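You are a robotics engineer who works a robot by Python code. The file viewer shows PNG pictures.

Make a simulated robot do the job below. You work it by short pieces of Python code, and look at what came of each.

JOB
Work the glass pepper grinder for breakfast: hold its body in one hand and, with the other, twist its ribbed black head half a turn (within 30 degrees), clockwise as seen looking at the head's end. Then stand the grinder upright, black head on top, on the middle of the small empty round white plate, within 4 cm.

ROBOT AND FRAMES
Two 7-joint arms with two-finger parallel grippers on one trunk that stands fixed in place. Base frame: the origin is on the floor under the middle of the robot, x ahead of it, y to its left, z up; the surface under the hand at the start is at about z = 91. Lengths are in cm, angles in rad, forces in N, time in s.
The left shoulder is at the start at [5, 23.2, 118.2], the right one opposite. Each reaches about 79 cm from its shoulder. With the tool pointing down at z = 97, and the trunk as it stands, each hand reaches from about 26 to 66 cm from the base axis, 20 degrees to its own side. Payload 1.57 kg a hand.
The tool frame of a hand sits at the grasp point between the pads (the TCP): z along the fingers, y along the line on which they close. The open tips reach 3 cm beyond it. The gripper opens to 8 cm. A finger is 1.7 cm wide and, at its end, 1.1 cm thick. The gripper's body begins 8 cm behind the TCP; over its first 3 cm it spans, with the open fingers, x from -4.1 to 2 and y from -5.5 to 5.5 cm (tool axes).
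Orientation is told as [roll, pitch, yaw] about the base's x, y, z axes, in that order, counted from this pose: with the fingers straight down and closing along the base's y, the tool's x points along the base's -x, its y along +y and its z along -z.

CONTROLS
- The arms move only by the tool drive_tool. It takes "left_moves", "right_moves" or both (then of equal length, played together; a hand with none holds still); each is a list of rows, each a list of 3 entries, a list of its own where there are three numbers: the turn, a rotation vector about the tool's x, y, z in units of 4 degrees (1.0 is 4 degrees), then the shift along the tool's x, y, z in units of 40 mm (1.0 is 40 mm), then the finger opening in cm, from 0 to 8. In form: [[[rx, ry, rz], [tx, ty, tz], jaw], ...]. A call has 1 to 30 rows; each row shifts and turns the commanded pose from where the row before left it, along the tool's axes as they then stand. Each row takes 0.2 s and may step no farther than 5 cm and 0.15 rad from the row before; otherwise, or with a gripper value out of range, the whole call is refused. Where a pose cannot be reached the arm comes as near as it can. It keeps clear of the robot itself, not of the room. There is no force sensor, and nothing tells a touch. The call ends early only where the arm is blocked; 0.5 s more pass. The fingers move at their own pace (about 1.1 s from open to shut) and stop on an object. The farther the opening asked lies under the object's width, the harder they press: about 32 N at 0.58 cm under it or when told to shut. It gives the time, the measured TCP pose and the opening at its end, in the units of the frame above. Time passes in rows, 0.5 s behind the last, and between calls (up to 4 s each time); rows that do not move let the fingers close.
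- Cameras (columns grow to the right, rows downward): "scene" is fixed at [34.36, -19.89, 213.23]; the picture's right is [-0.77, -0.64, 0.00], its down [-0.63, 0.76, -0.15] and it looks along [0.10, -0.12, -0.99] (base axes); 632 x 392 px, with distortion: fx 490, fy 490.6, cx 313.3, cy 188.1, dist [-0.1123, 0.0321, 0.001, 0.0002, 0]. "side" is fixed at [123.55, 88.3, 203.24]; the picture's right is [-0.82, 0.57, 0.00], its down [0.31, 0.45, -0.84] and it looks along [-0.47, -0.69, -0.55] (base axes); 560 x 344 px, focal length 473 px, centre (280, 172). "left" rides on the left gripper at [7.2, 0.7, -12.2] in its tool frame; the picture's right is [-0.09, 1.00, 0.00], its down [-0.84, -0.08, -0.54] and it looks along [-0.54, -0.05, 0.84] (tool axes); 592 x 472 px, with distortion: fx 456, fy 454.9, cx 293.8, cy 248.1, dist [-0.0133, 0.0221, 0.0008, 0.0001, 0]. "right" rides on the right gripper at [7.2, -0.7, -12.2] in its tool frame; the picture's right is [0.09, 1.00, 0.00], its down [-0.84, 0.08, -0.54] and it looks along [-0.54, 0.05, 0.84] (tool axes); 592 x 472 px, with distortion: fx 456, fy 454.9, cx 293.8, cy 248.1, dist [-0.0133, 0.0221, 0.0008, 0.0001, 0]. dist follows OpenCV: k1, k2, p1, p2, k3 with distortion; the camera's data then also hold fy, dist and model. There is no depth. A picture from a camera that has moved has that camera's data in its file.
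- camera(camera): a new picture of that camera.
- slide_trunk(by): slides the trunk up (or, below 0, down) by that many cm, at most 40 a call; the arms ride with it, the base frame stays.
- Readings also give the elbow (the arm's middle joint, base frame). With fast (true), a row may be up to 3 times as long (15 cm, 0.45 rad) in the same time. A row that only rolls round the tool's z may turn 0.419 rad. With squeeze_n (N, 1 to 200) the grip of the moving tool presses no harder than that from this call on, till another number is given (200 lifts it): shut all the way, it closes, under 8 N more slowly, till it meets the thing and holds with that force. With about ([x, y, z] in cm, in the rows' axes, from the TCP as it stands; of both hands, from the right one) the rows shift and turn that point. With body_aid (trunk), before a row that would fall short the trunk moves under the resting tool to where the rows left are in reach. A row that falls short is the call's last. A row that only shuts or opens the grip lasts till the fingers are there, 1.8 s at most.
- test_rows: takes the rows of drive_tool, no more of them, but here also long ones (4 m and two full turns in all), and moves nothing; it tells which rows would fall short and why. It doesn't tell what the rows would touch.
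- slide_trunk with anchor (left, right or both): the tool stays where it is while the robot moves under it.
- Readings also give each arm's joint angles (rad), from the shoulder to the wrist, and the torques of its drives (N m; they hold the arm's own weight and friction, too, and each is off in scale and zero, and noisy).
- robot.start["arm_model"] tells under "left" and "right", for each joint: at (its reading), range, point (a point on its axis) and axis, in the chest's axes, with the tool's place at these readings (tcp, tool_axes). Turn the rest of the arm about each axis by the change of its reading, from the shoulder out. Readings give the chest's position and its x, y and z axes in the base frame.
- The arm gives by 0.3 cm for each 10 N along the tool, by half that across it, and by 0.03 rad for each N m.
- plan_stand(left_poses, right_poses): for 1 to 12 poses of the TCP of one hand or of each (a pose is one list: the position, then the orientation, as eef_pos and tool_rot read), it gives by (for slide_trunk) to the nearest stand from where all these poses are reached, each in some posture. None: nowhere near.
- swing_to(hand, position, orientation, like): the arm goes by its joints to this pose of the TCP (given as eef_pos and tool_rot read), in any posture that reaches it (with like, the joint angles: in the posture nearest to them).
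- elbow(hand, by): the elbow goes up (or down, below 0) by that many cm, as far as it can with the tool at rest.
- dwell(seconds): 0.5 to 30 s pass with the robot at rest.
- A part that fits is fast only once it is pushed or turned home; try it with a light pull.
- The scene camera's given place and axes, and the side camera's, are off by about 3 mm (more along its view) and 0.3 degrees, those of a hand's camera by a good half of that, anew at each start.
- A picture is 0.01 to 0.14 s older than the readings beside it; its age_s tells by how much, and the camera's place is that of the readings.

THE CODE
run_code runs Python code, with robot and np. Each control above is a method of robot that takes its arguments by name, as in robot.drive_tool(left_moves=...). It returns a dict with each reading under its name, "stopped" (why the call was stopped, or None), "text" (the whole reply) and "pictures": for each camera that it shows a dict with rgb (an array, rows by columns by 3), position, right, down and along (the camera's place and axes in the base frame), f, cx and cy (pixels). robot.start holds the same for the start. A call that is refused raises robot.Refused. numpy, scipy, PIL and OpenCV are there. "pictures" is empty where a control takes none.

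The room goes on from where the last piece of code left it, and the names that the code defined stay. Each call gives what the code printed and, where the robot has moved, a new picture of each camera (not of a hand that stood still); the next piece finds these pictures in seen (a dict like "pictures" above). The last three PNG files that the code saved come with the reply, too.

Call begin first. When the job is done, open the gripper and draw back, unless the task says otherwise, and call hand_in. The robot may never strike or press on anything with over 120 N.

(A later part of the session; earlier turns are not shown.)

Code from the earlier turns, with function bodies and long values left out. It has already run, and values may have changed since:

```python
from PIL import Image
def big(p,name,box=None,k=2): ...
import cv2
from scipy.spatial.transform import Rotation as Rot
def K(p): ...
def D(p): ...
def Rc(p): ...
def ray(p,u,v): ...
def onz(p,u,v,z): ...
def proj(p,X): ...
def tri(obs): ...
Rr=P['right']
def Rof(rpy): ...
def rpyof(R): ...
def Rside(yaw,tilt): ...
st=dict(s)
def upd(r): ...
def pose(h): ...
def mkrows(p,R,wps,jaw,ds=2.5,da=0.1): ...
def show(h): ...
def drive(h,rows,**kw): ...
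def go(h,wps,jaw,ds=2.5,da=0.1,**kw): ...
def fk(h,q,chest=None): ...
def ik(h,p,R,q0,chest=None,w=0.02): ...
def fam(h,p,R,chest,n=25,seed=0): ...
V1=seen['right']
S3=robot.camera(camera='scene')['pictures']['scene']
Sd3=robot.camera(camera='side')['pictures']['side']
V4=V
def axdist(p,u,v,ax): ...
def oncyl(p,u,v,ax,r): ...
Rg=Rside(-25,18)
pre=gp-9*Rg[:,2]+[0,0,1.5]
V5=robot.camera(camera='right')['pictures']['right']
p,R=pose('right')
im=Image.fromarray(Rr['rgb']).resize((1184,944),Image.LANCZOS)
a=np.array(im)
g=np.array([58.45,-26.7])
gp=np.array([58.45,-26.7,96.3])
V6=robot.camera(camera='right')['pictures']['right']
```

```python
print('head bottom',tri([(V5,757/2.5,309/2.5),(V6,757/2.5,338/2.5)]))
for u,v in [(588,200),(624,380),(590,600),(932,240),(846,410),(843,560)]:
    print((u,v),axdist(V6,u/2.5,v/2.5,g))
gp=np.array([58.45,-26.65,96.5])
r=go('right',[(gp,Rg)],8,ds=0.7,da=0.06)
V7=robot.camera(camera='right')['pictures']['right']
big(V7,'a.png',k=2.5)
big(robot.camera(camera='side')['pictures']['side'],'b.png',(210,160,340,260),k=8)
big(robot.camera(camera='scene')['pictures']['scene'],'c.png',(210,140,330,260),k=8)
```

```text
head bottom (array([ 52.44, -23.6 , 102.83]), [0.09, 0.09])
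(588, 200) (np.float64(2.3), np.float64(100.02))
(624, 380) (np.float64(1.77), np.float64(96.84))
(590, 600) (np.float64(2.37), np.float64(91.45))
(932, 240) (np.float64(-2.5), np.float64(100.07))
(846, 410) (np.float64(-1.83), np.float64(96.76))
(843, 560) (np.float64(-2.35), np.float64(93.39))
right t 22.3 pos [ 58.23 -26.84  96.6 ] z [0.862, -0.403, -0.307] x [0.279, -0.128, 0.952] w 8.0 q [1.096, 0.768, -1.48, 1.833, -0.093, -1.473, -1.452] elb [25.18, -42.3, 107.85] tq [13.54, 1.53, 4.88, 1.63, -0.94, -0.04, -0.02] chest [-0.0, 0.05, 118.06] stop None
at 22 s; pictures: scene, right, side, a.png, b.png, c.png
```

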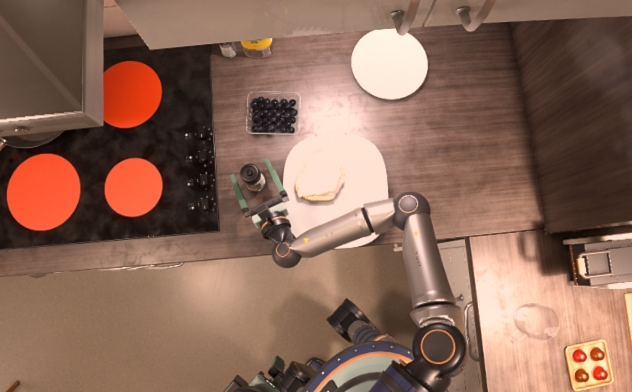

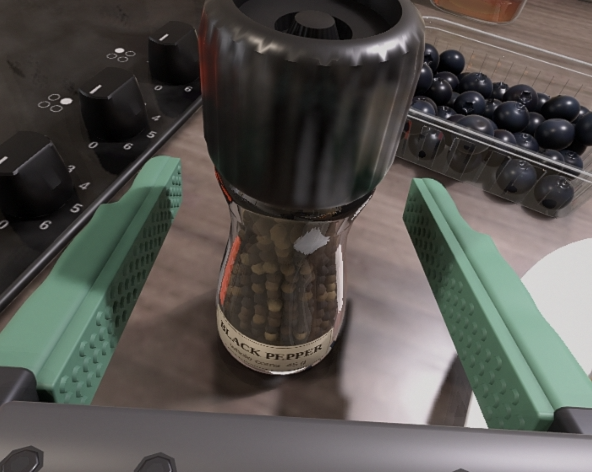

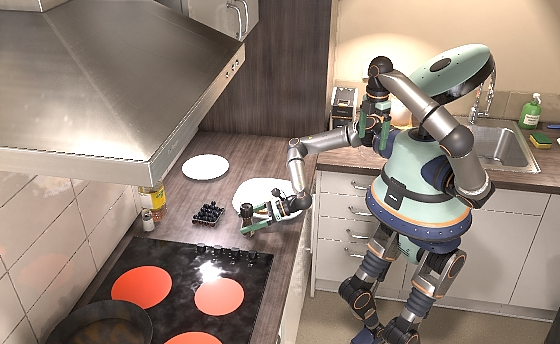

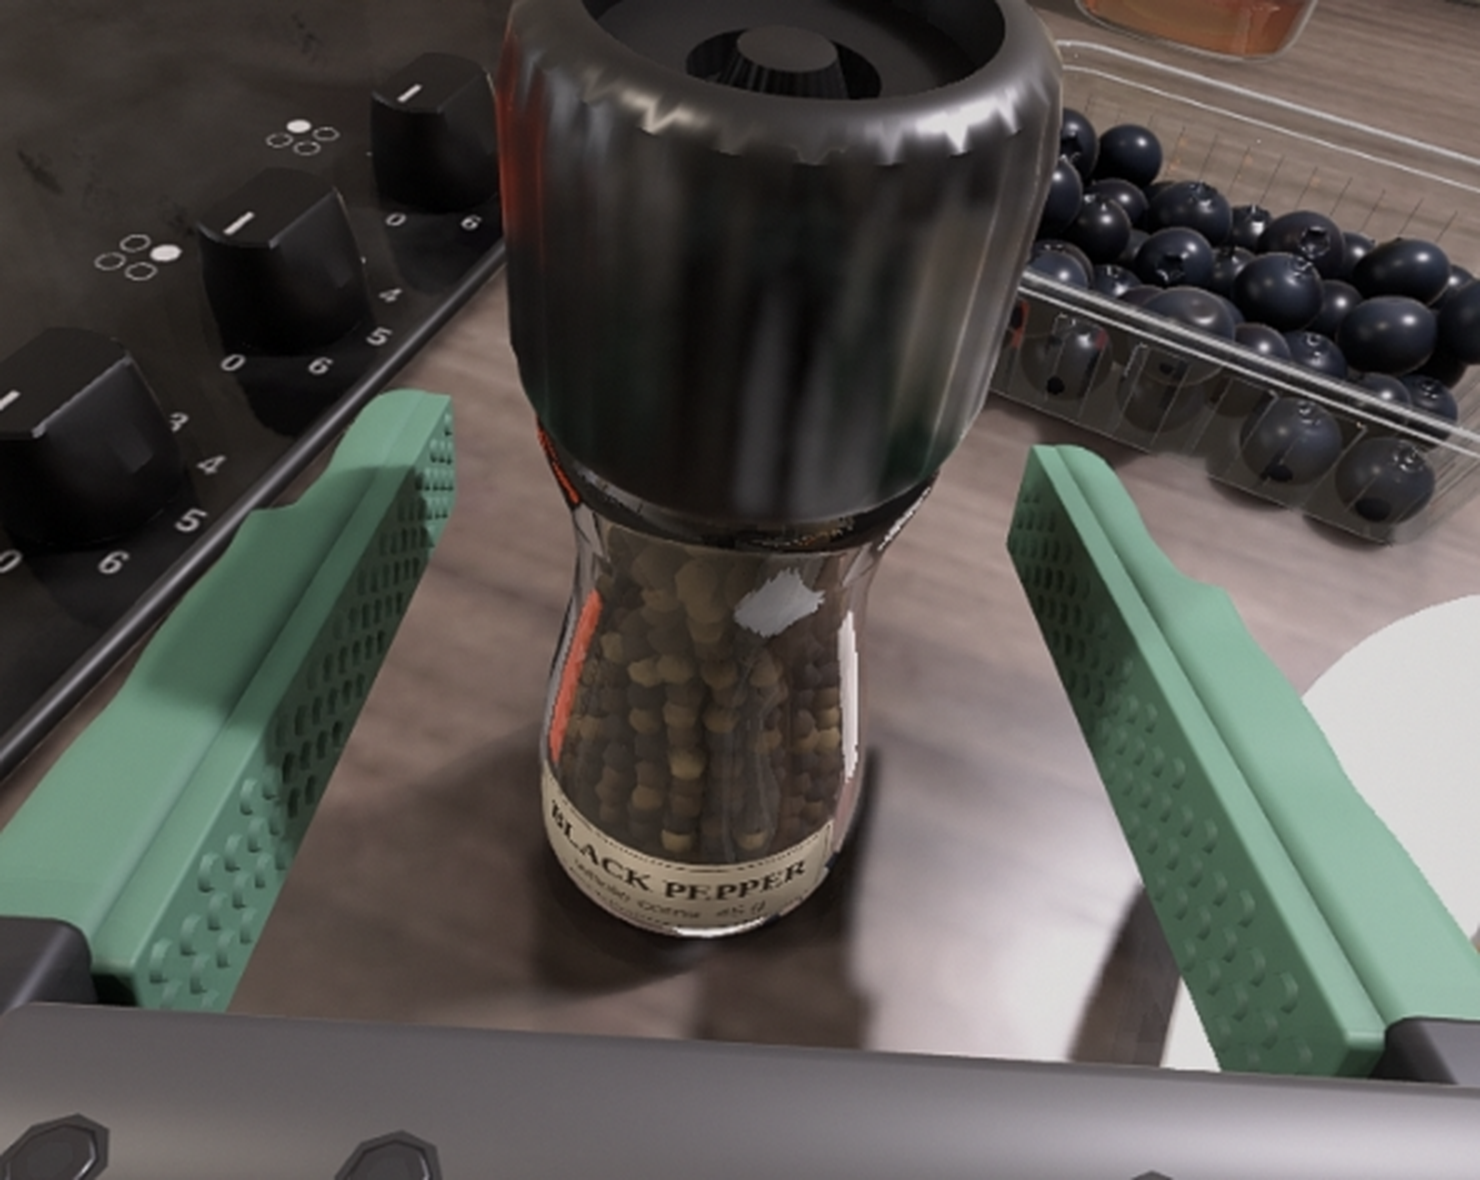

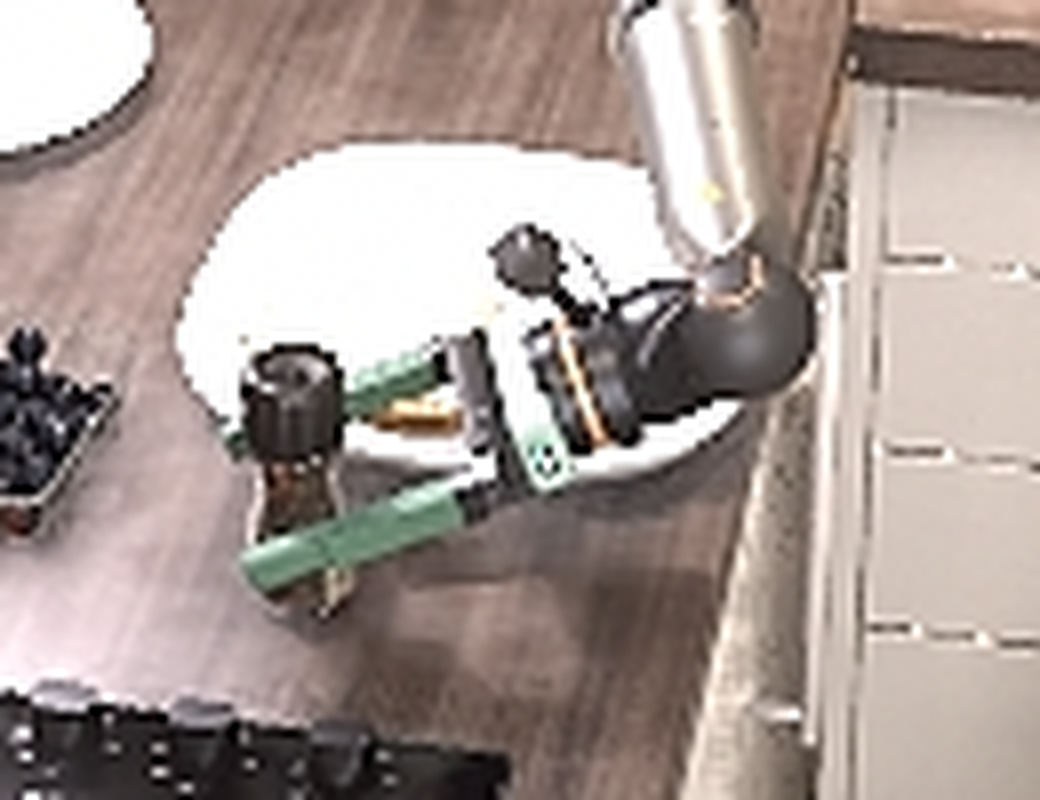

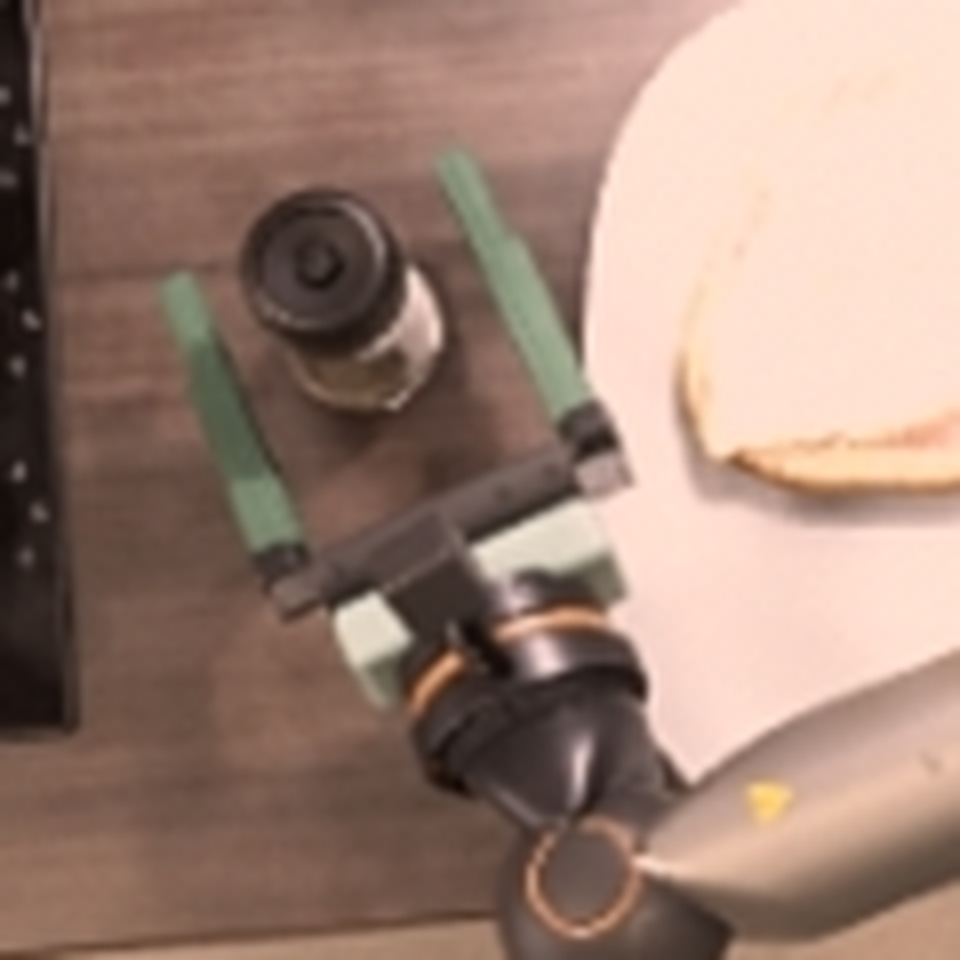

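```python
Z=lambda j:[[0,0,0],[0,0,0],j]
r=drive('right',[Z(5.5)])
r=drive('right',[Z(0),Z(0),Z(0)],squeeze_n=30)
V8=robot.camera(camera='right')['pictures']['right']
big(V8,'a.png',k=2.5)
grasp_p,grasp_R=pose('right')
```

```text
right t 23.0 pos [ 58.23 -26.83  96.6 ] z [0.863, -0.401, -0.307] x [0.279, -0.128, 0.952] w 5.5 q [1.096, 0.768, -1.48, 1.833, -0.093, -1.473, -1.452] elb [25.18, -42.3, 107.85] tq [13.76, 2.36, 4.88, 1.8, -0.96, -0.08, -0.01] chest [0.01, 0.05, 118.06] stop None
right t 24.2 pos [ 58.23 -26.83  96.6 ] z [0.862, -0.403, -0.307] x [0.279, -0.128, 0.952] w 3.69 q [1.096, 0.768, -1.48, 1.833, -0.093, -1.473, -1.452] elb [25.18, -42.3, 107.85] tq [13.88, 1.83, 4.89, 1.84, -0.99, -0.1, -0.02] chest [0.01, 0.05, 118.06] stop None
at 24 s; pictures: scene, right, side, a.png
```

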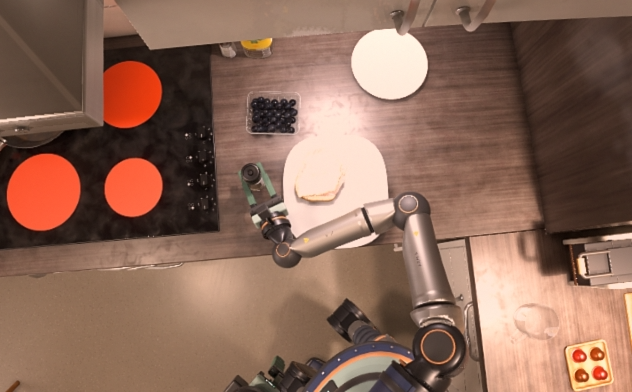

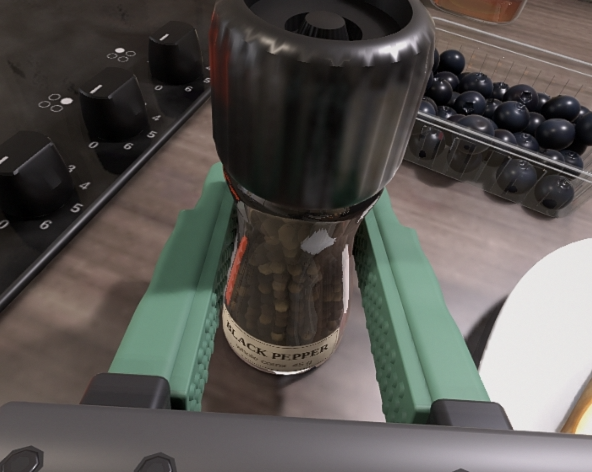

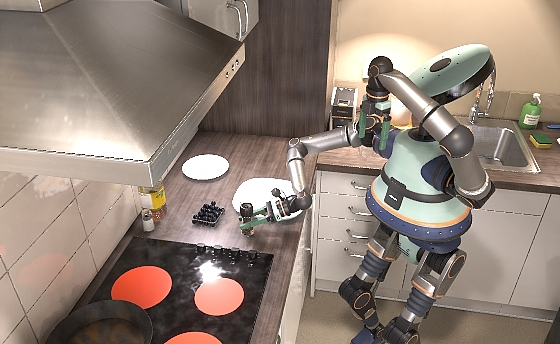

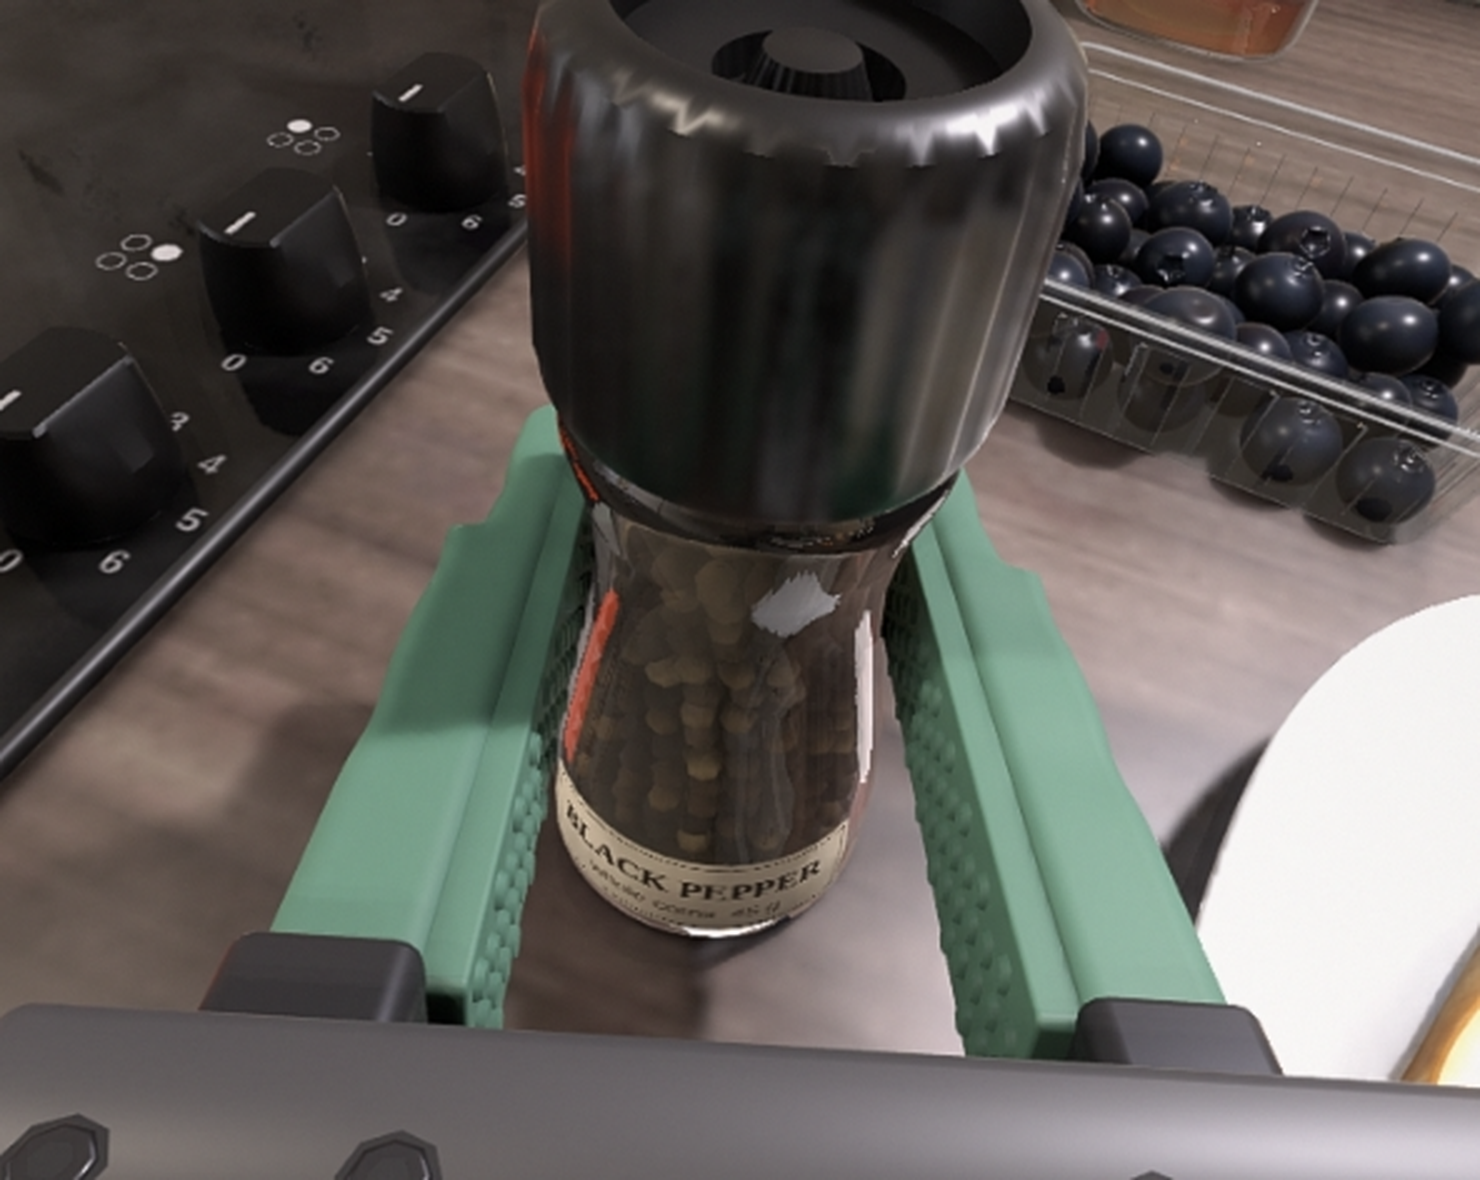

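```python
r=go('right',[(grasp_p+[0,0,2],grasp_R),(grasp_p+[0,0,8],grasp_R)],0,ds=1.0)
V9=robot.camera(camera='right')['pictures']['right']
ql=np.array(st['left_joint angles'])
for T,yaw in (([45,-1,101],35),([44,0,100],30),([46,-3,100],30),([43,2,101],35)):
    T=np.array(T,float)
    q,e=ik('right',T,Rside(yaw,18),np.array(st['right_joint angles']));print(T,yaw,'R',q,round(e,2),fk('right',q)[2][3])
    for ly in (270,180,90):
        q0=ql.copy();q0[6]=np.radians(ly)-2.3
        q,e=ik('left',T+[0,0,6.5],Rof([0,0,np.radians(ly)]),q0);print('    L',ly,q,round(e,2),fk('left',q)[2][3])
```

```text
right t 26.2 pos [ 58.25 -26.62 104.47] z [0.863, -0.401, -0.307] x [0.279, -0.128, 0.952] w 3.69 q [1.22, 0.796, -1.384, 1.934, 0.061, -1.555, -1.6] elb [25.82, -42.93, 110.68] tq [15.82, 1.08, 5.7, 1.2, -1.36, -0.04, -0.07] chest [0.02, 0.05, 118.06] stop None
[ 45.  -1. 101.] 35 R [ 1.17  0.71 -1.59  2.27 -0.05 -0.98 -1.77] 0.0 [ 26.67 -40.93 108.75]
    L 270 [ 2.03  0.1  -1.86  1.34 -1.07  1.46  2.72] 0.0 [ 31.74  24.23 130.57]
    L 180 [ 2.02  0.1  -1.85  1.34 -1.08  1.47  1.15] 0.0 [ 31.83  24.29 130.37]
    L 90 [ 2.02  0.1  -1.85  1.34 -1.08  1.47 -0.42] 0.0 [ 31.8   24.27 130.43]
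[ 44.   0. 100.] 30 R [ 1.13  0.62 -1.62  2.28 -0.13 -1.17 -1.72] 0.0 [ 27.75 -38.53 107.2 ]
    L 270 [ 2.03  0.14 -1.86  1.43 -1.09  1.43  2.76] 0.0 [ 31.69  25.62 130.48]
    L 180 [ 2.02  0.15 -1.86  1.43 -1.09  1.44  1.19] 0.0 [ 31.73  25.64 130.41]
    L 90 [ 2.02  0.15 -1.85  1.43 -1.1   1.44 -0.38] 0.0 [ 31.8   25.68 130.24]
[ 46.  -3. 100.] 30 R [ 1.14  0.73 -1.59  2.26 -0.1  -1.04 -1.73] 0.0 [ 26.05 -41.38 108.22]
    L 270 [ 1.99  0.02 -1.87  1.23 -1.07  1.46  2.69] 0.0 [ 32.13  21.89 129.66]
    L 180 [ 1.99  0.02 -1.85  1.23 -1.09  1.47  1.13] 0.0 [ 32.22  21.96 129.45]
    L 90 [ 1.99  0.02 -1.85  1.23 -1.09  1.47 -0.44] 0.0 [ 32.22  21.95 129.45]
[ 43.   2. 101.] 35 R [ 1.16  0.59 -1.61  2.29 -0.07 -1.12 -1.75] 0.0 [ 28.37 -37.97 107.75]
    L 270 [ 2.06  0.22 -1.85  1.52 -1.09  1.45  2.77] 0.0 [ 31.08  27.83 131.16]
    L 180 [ 2.04  0.22 -1.84  1.52 -1.1   1.46  1.21] 0.0 [ 31.2   27.91 130.88]
    L 90 [ 2.06  0.22 -1.85  1.52 -1.09  1.45 -0.37] 0.0 [ 31.08  27.83 131.14]
at 26 s; pictures: scene, right, side
```

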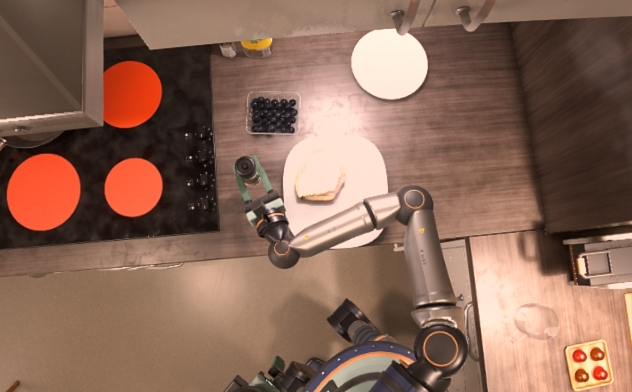

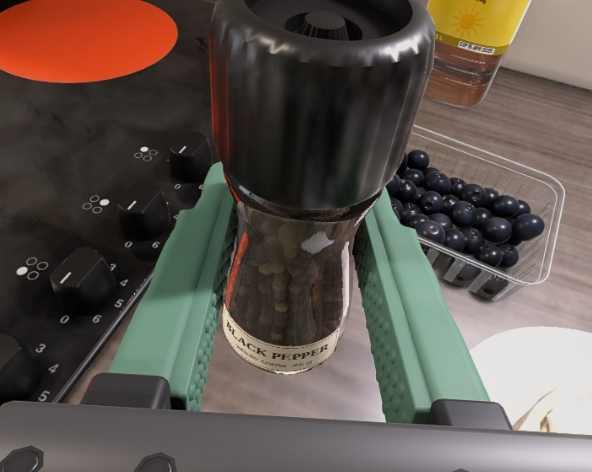

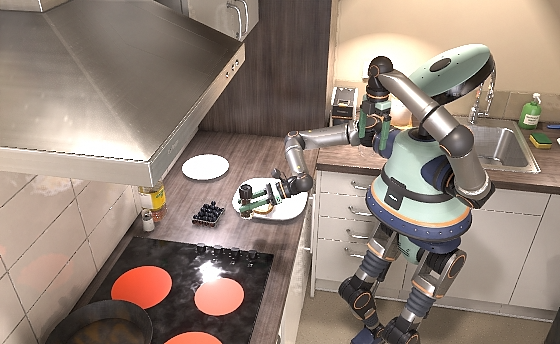

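```python
Rz=lambda d:Rot.from_euler('z',np.radians(d)).as_matrix()
T=np.array([45,-1,101.]);RT=Rz(60)@grasp_R
p,R=pose('right')
rows=mkrows(p,R,[(T,RT)],0,ds=1.5,da=0.06)
t=robot.test_rows(right_moves=rows)['text'];print(t)
if 'every row' in t: r=drive('right',rows)
```

```text
every row is in reach
right t 30.7 pos [ 45.26  -1.17 101.16] z [0.78, 0.544, -0.31] x [0.254, 0.177, 0.951] w 3.69 q [1.176, 0.714, -1.597, 2.269, -0.049, -0.979, -1.758] elb [26.59, -41.07, 109.03] tq [12.59, 0.34, 5.25, 2.3, -1.13, 0.28, -0.02] chest [0.03, 0.04, 118.18] stop None
at 31 s; pictures: scene, right, side
```

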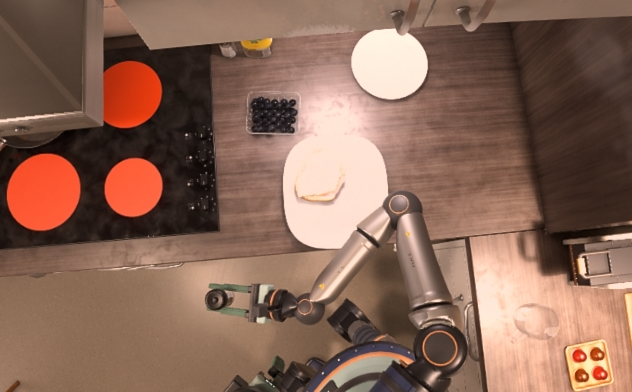

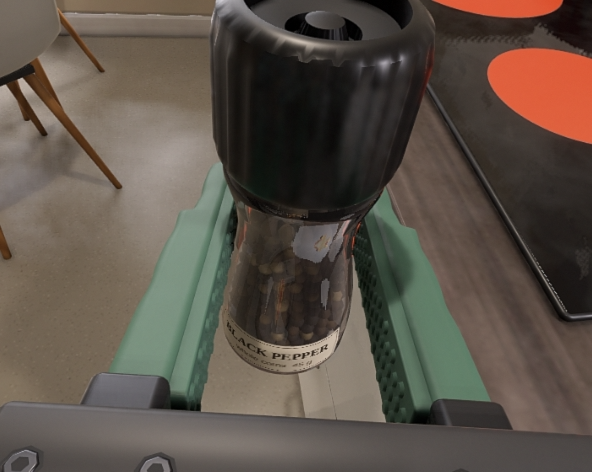

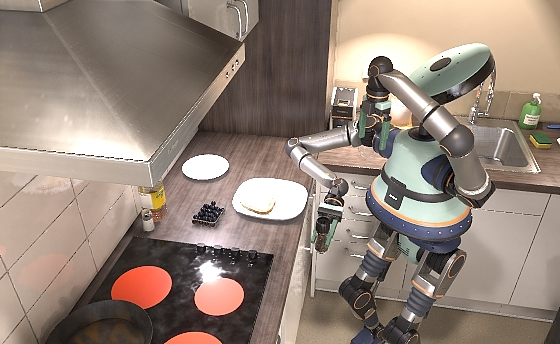

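```python
V10=seen['right']
Rd=lambda d:Rof([0,0,np.radians(d)])
p,R=pose('left')
H=np.array([45.3,-1.1,117.])
rows=mkrows(p,R,[([38,0,127],Rd(60)),(H,Rd(90))],8,ds=2,da=0.12)
t=robot.test_rows(left_moves=rows)['text'];print(t)
if 'every row' in t:
    r=drive('left',rows); upd(robot.dwell(seconds=0.5))
    LA=robot.camera(camera='left')['pictures']['left'];LAp=pose('left');big(LA,'a.png',k=2.5)
show('right')
```

```text
every row is in reach
left t 34.3 pos [ 45.32  -1.19 117.02] z [0.003, 0.004, -1.0] x [0.004, -1.0, -0.004] w 8.03 q [2.297, -0.01, -2.037, 1.127, -0.731, 1.55, -0.62] elb [27.71, 21.13, 136.94] tq [11.28, 3.42, 3.13, -3.94, -0.15, -0.07, 0.0] chest [0.01, 0.03, 118.2] stop None
right t 34.8 pos [ 45.27  -1.17 101.18] z [0.782, 0.542, -0.308] x [0.253, 0.175, 0.951] w 3.69 q [1.175, 0.714, -1.597, 2.269, -0.051, -0.979, -1.758] elb [26.61, -40.89, 109.09] tq [12.54, 0.76, 5.3, 2.52, -1.1, 0.19, -0.01] chest [0.03, 0.04, 118.19] stop None
at 35 s; pictures: scene, left, side, a.png
```

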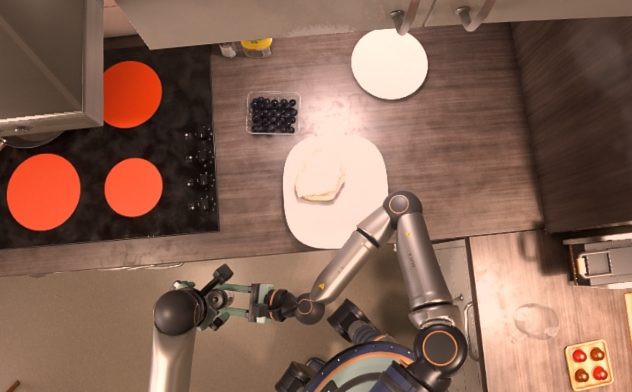

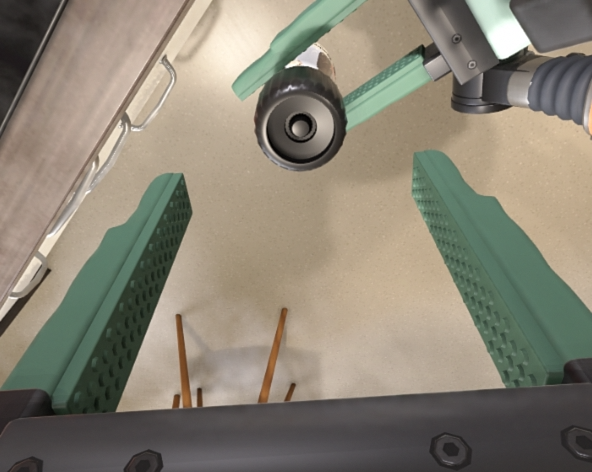

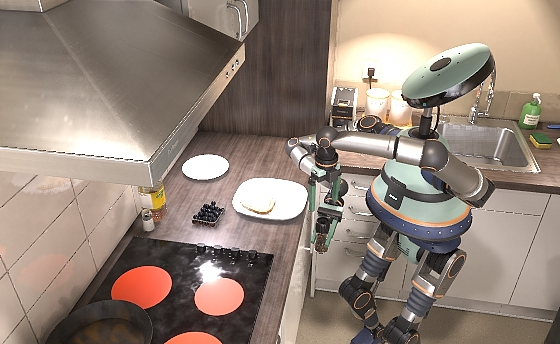

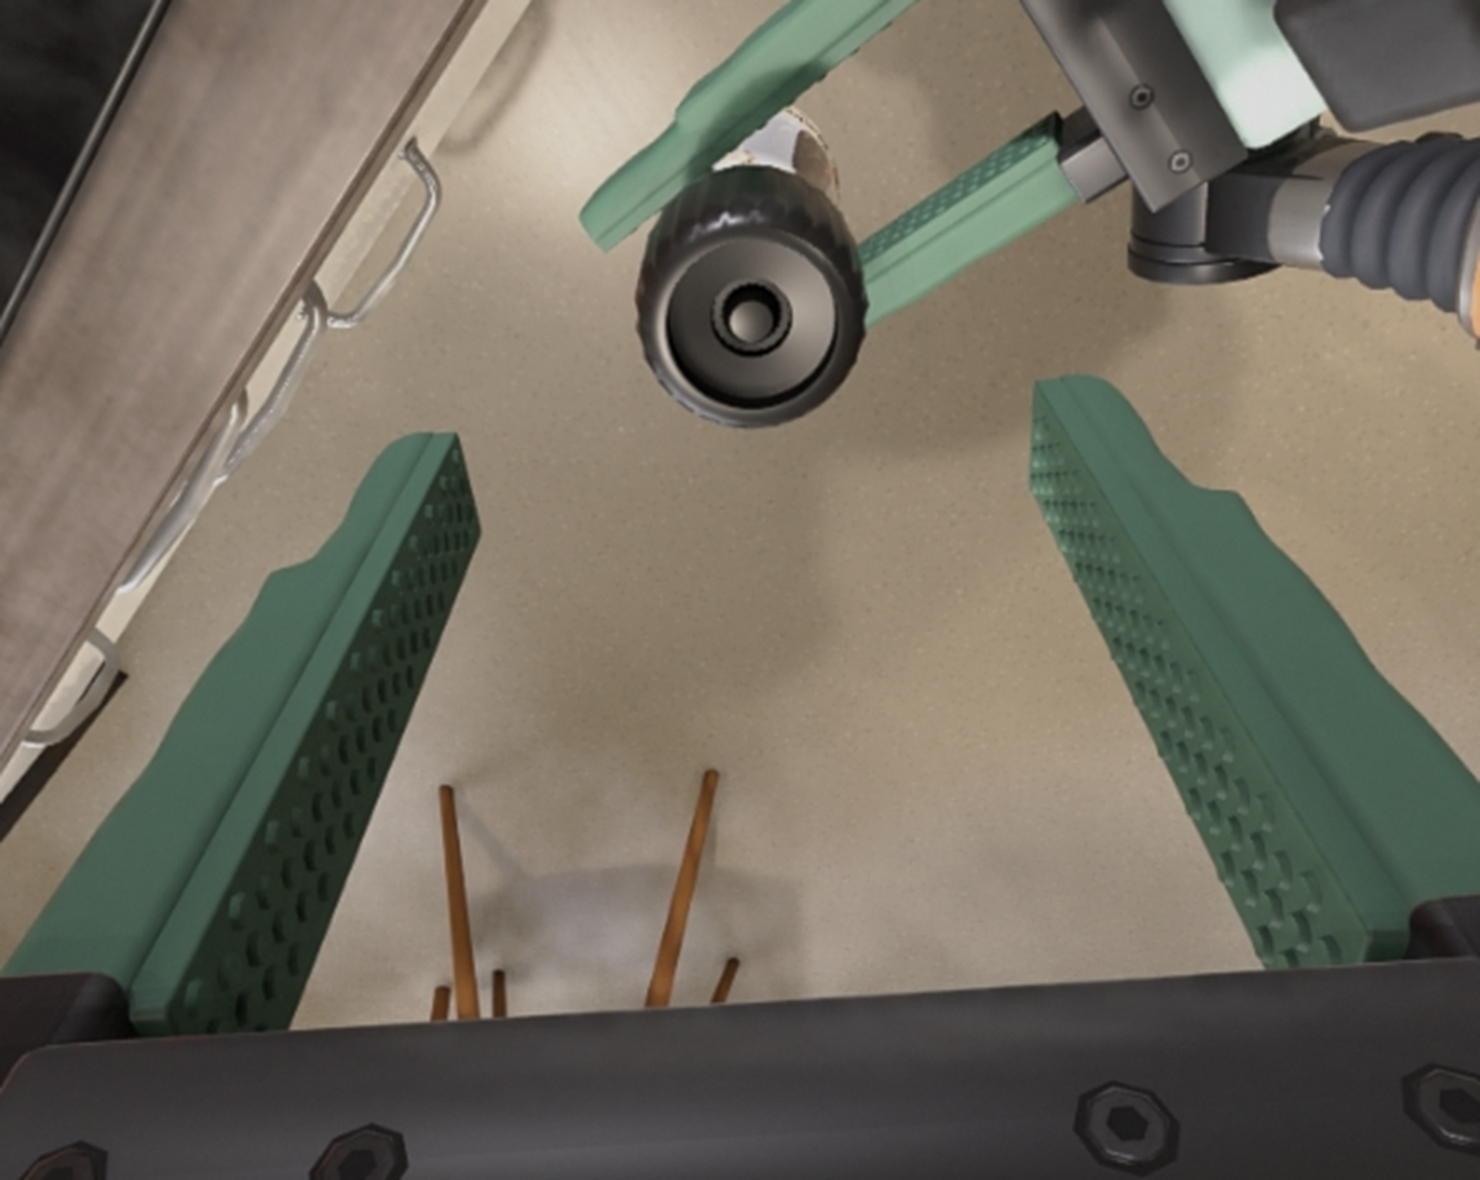

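```python
def roll(deg,jaw,step=10):
    n=int(np.ceil(abs(deg)/step)); return [[[0,0,deg/n/4],[0,0,0],jaw] for i in range(n)]
# tool z points down: +rz is clockwise seen from above
r=drive('left',roll(-90,8,12));upd(robot.dwell(seconds=0.5))
LB=robot.camera(camera='left')['pictures']['left'];LBp=pose('left')
r=drive('left',roll(-90,8,12));upd(robot.dwell(seconds=0.5))
LC=robot.camera(camera='left')['pictures']['left'];LCp=pose('left')
ims=[Image.fromarray(x['rgb']).crop((240,60,360,190)).resize((600,650),Image.LANCZOS) for x in (LA,LB,LC)]
W=Image.new('RGB',(1800,650))
for i,m in enumerate(ims):W.paste(m,(600*i,0))
W.save('a.png')
```

```text
left t 36.8 pos [ 45.34  -1.29 116.79] z [-0.002, -0.001, -1.0] x [1.0, 0.002, -0.002] w 8.03 q [2.389, -0.068, -2.211, 1.124, -0.546, 1.482, 0.855] elb [25.97, 19.52, 138.61] tq [10.76, 3.68, 2.41, -4.6, -0.02, 0.11, -0.01] chest [-0.12, -0.02, 118.01] stop None
left t 39.3 pos [ 45.29  -1.2  116.8 ] z [0.003, -0.002, -1.0] x [-0.002, 1.0, -0.002] w 8.03 q [2.4, -0.066, -2.222, 1.136, -0.538, 1.471, 2.423] elb [25.69, 19.38, 138.9] tq [11.43, 4.02, 2.61, -4.35, -0.08, 0.07, 0.0] chest [-0.12, -0.02, 118.05] stop None
at 40 s; pictures: scene, left, side, a.png
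```

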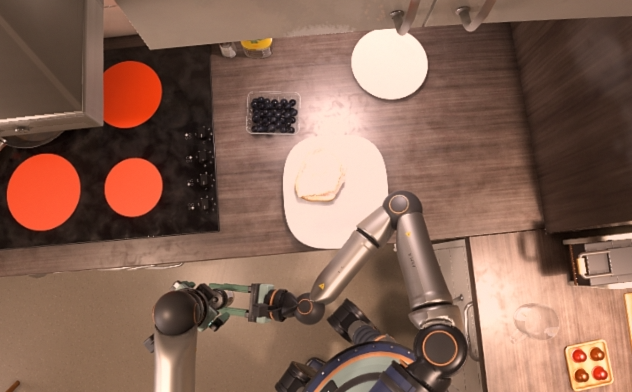

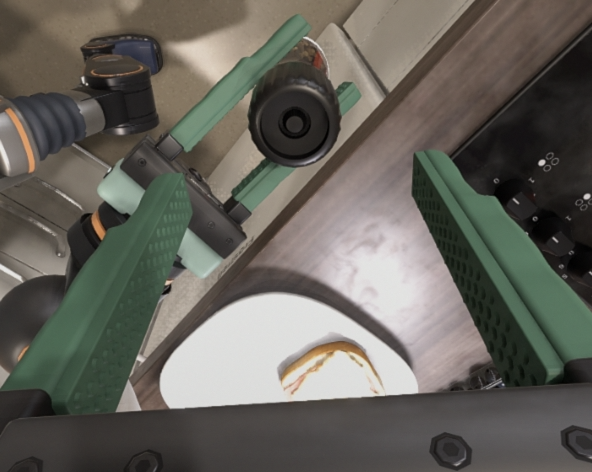

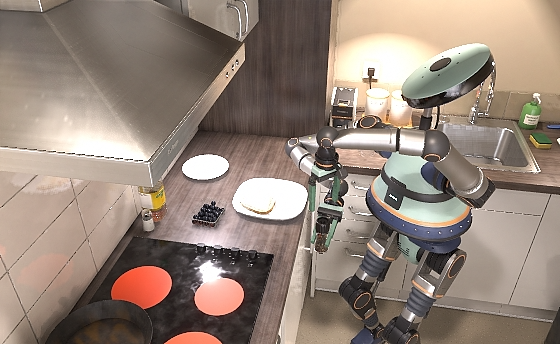

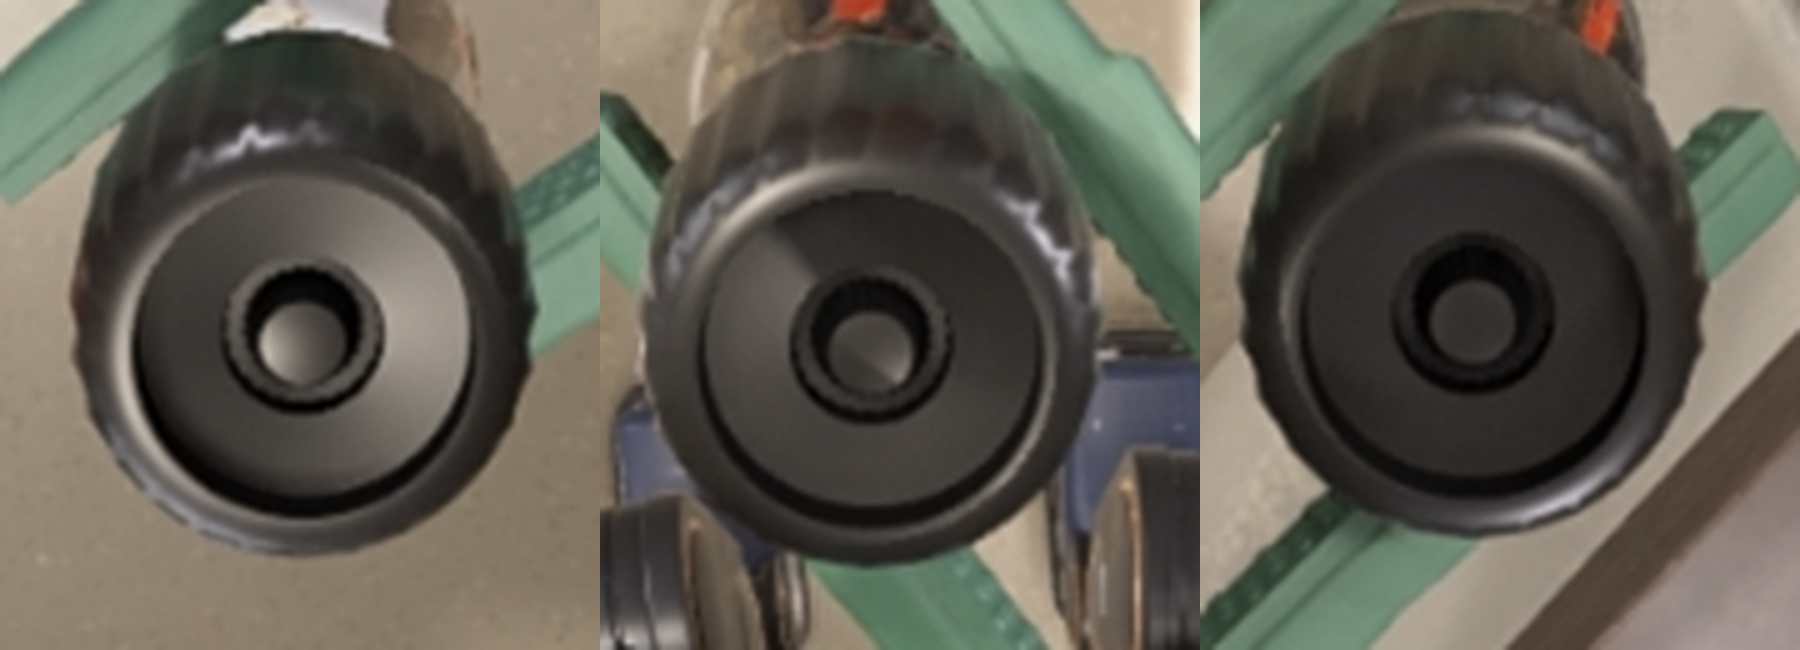

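```python
kn,res=tri([(LA,300.4-.4,128.4-.4),(LB,294-.4,130.4-.4),(LC,294.8-.4,124.2-.4)]);print(kn,res)
show('right')
pr,Rr_=pose('right')
VR=robot.camera(camera='right')['pictures']['right']
print('right cam sees knob at',proj(VR,kn))
print(tri([(LA,300,128),(LB,293.6,130),(LC,294.4,123.8),(VR,324.5,18.5)]))
Rrel=Rr_@grasp_R.T
print('axis dir',(Rrel@[0,0,1]).round(4).tolist(),'pred knob',pr+Rrel@(np.array([58.45,-26.7,103.0])-grasp_p))
print('head bottom',oncyl(VR,770/2.5,522/2.5,kn,2.2),'rim top',oncyl(VR,830/2.5,102/2.5,kn,1.75),'base',oncyl(VR,720/2.5,938/2.5,kn,2.1))
big(VR,'a.png',k=2.5)
```

```text
[ 45.16  -1.21 106.59] [0.23, 0.14, 0.2]
right t 39.8 pos [ 45.27  -1.18 101.17] z [0.782, 0.542, -0.308] x [0.253, 0.175, 0.951] w 3.69 q [1.176, 0.714, -1.595, 2.269, -0.049, -0.979, -1.758] elb [26.82, -40.98, 109.06] tq [12.5, 0.65, 5.26, 2.51, -1.12, 0.2, -0.01] chest [-0.1, -0.0, 118.05] stop None
right cam sees knob at [[320.07  67.38]]
(array([ 45.26,  -1.18, 107.36]), [0.36, 0.25, 0.28, 0.22])
axis dir [0.0019, -0.0009, 1.0] pred knob [ 45.28  -0.93 107.57]
head bottom [ 43.36  -2.46 104.47] rim top [ 43.72  -2.2  108.04] base [43.61 -2.61 95.32]
at 40 s; pictures: a.png
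```

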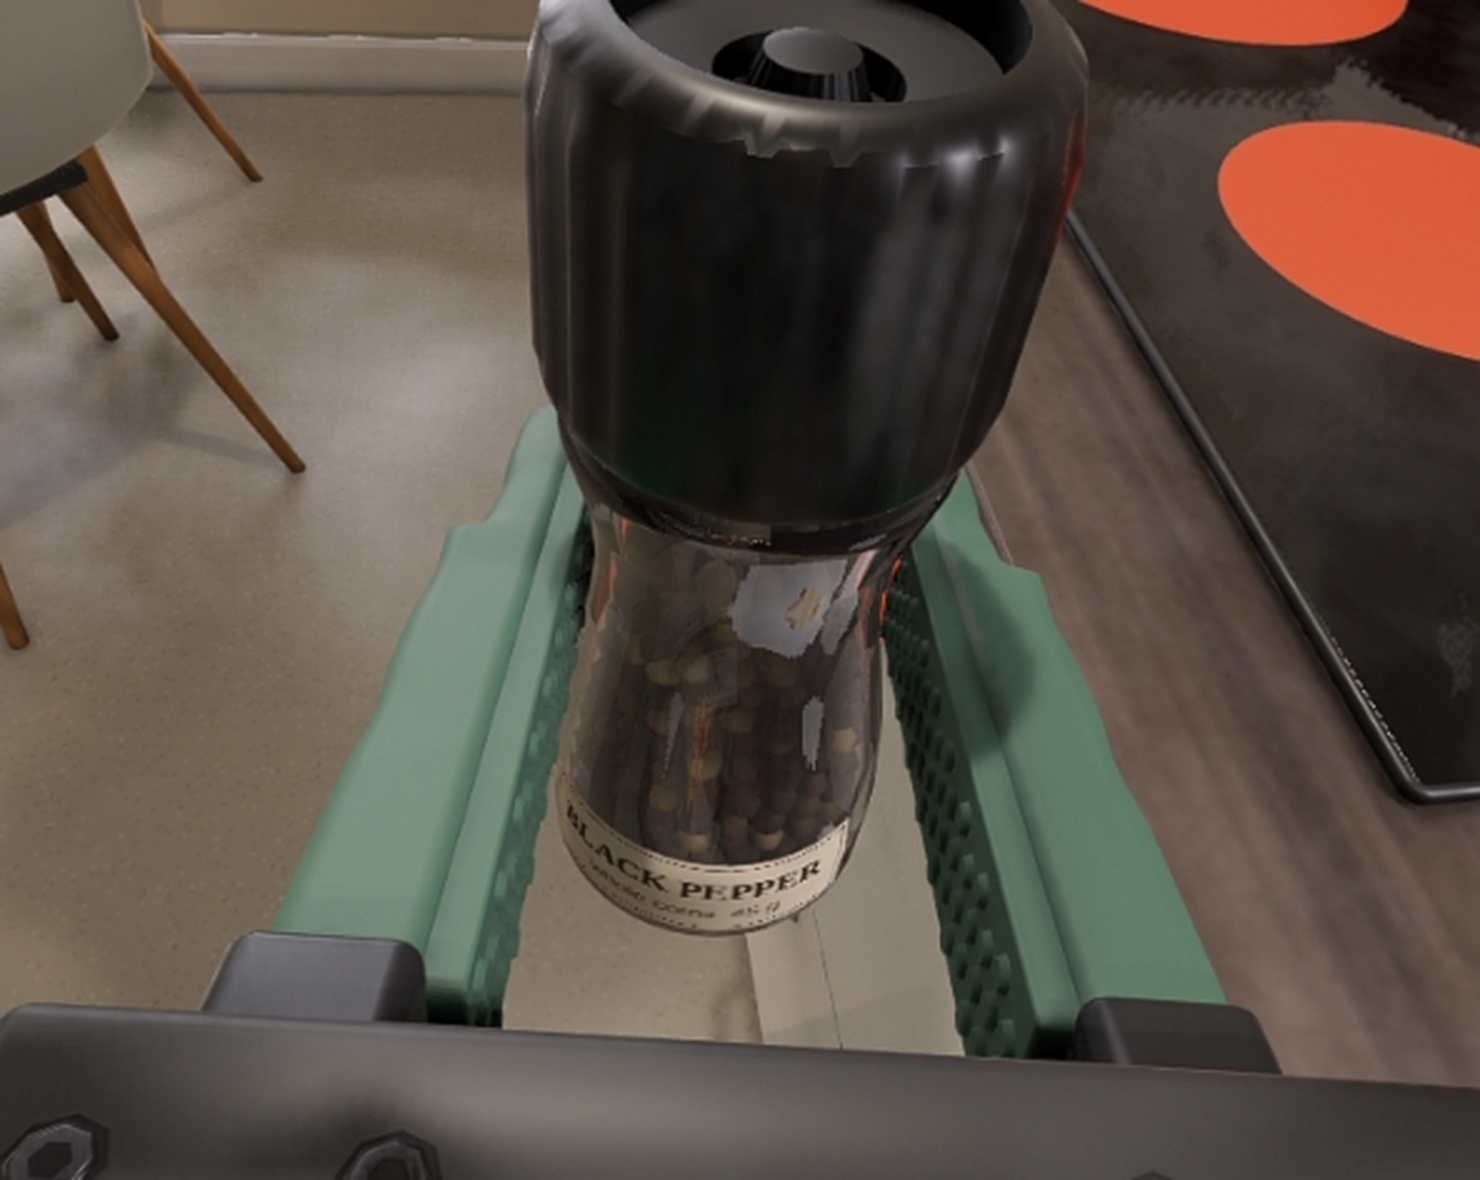

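```python
RL=Rd(270)
r=go('left',[([45.2,-1.2,111.5],RL)],7.2,ds=1.0)
r=go('left',[([45.2,-1.2,107.9],RL)],7.2,ds=0.7)
upd(robot.dwell(seconds=0.5));show('left');show('right')
LD=robot.camera(camera='left')['pictures']['left'];VD=robot.camera(camera='right')['pictures']['right']
big(LD,'a.png',k=2.5);big(VD,'b.png',k=2.5)
big(robot.camera(camera='side')['pictures']['side'],'c.png',(280,150,380,270),k=8)
```

```text
left t 41.4 pos [ 45.32  -1.22 111.48] z [-0.005, 0.006, -1.0] x [-0.006, 1.0, 0.006] w 7.23 q [2.346, -0.063, -2.255, 1.251, -0.574, 1.335, 2.466] elb [26.93, 19.8, 137.96] tq [11.57, 4.39, 2.6, -4.1, -0.17, -0.04, 0.1] chest [-0.1, -0.01, 118.05] stop None
left t 42.8 pos [ 45.06  -1.21 107.98] z [0.004, -0.002, -1.0] x [0.002, 1.0, -0.002] w 7.23 q [2.311, -0.059, -2.278, 1.326, -0.606, 1.229, 2.491] elb [27.47, 20.06, 136.72] tq [11.64, 3.42, 2.86, -4.02, -0.13, 0.0, 0.09] chest [-0.09, -0.0, 118.05] stop None
left t 43.3 pos [ 45.03  -1.22 108.01] z [0.005, -0.002, -1.0] x [0.005, 1.0, -0.002] w 7.23 q [2.311, -0.059, -2.278, 1.328, -0.606, 1.229, 2.491] elb [27.42, 19.9, 137.34] tq [12.06, 3.78, 2.98, -4.11, -0.07, 0.08, 0.04] chest [-0.1, -0.0, 118.05] stop None
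right t 43.3 pos [ 45.27  -1.18 101.18] z [0.782, 0.542, -0.308] x [0.253, 0.175, 0.951] w 3.69 q [1.176, 0.714, -1.595, 2.269, -0.049, -0.979, -1.758] elb [26.82, -40.98, 109.06] tq [12.6, 0.63, 5.34, 2.43, -1.09, 0.21, -0.02] chest [-0.1, -0.0, 118.05] stop None
at 43 s; pictures: scene, left, side, a.png, b.png, c.png
```

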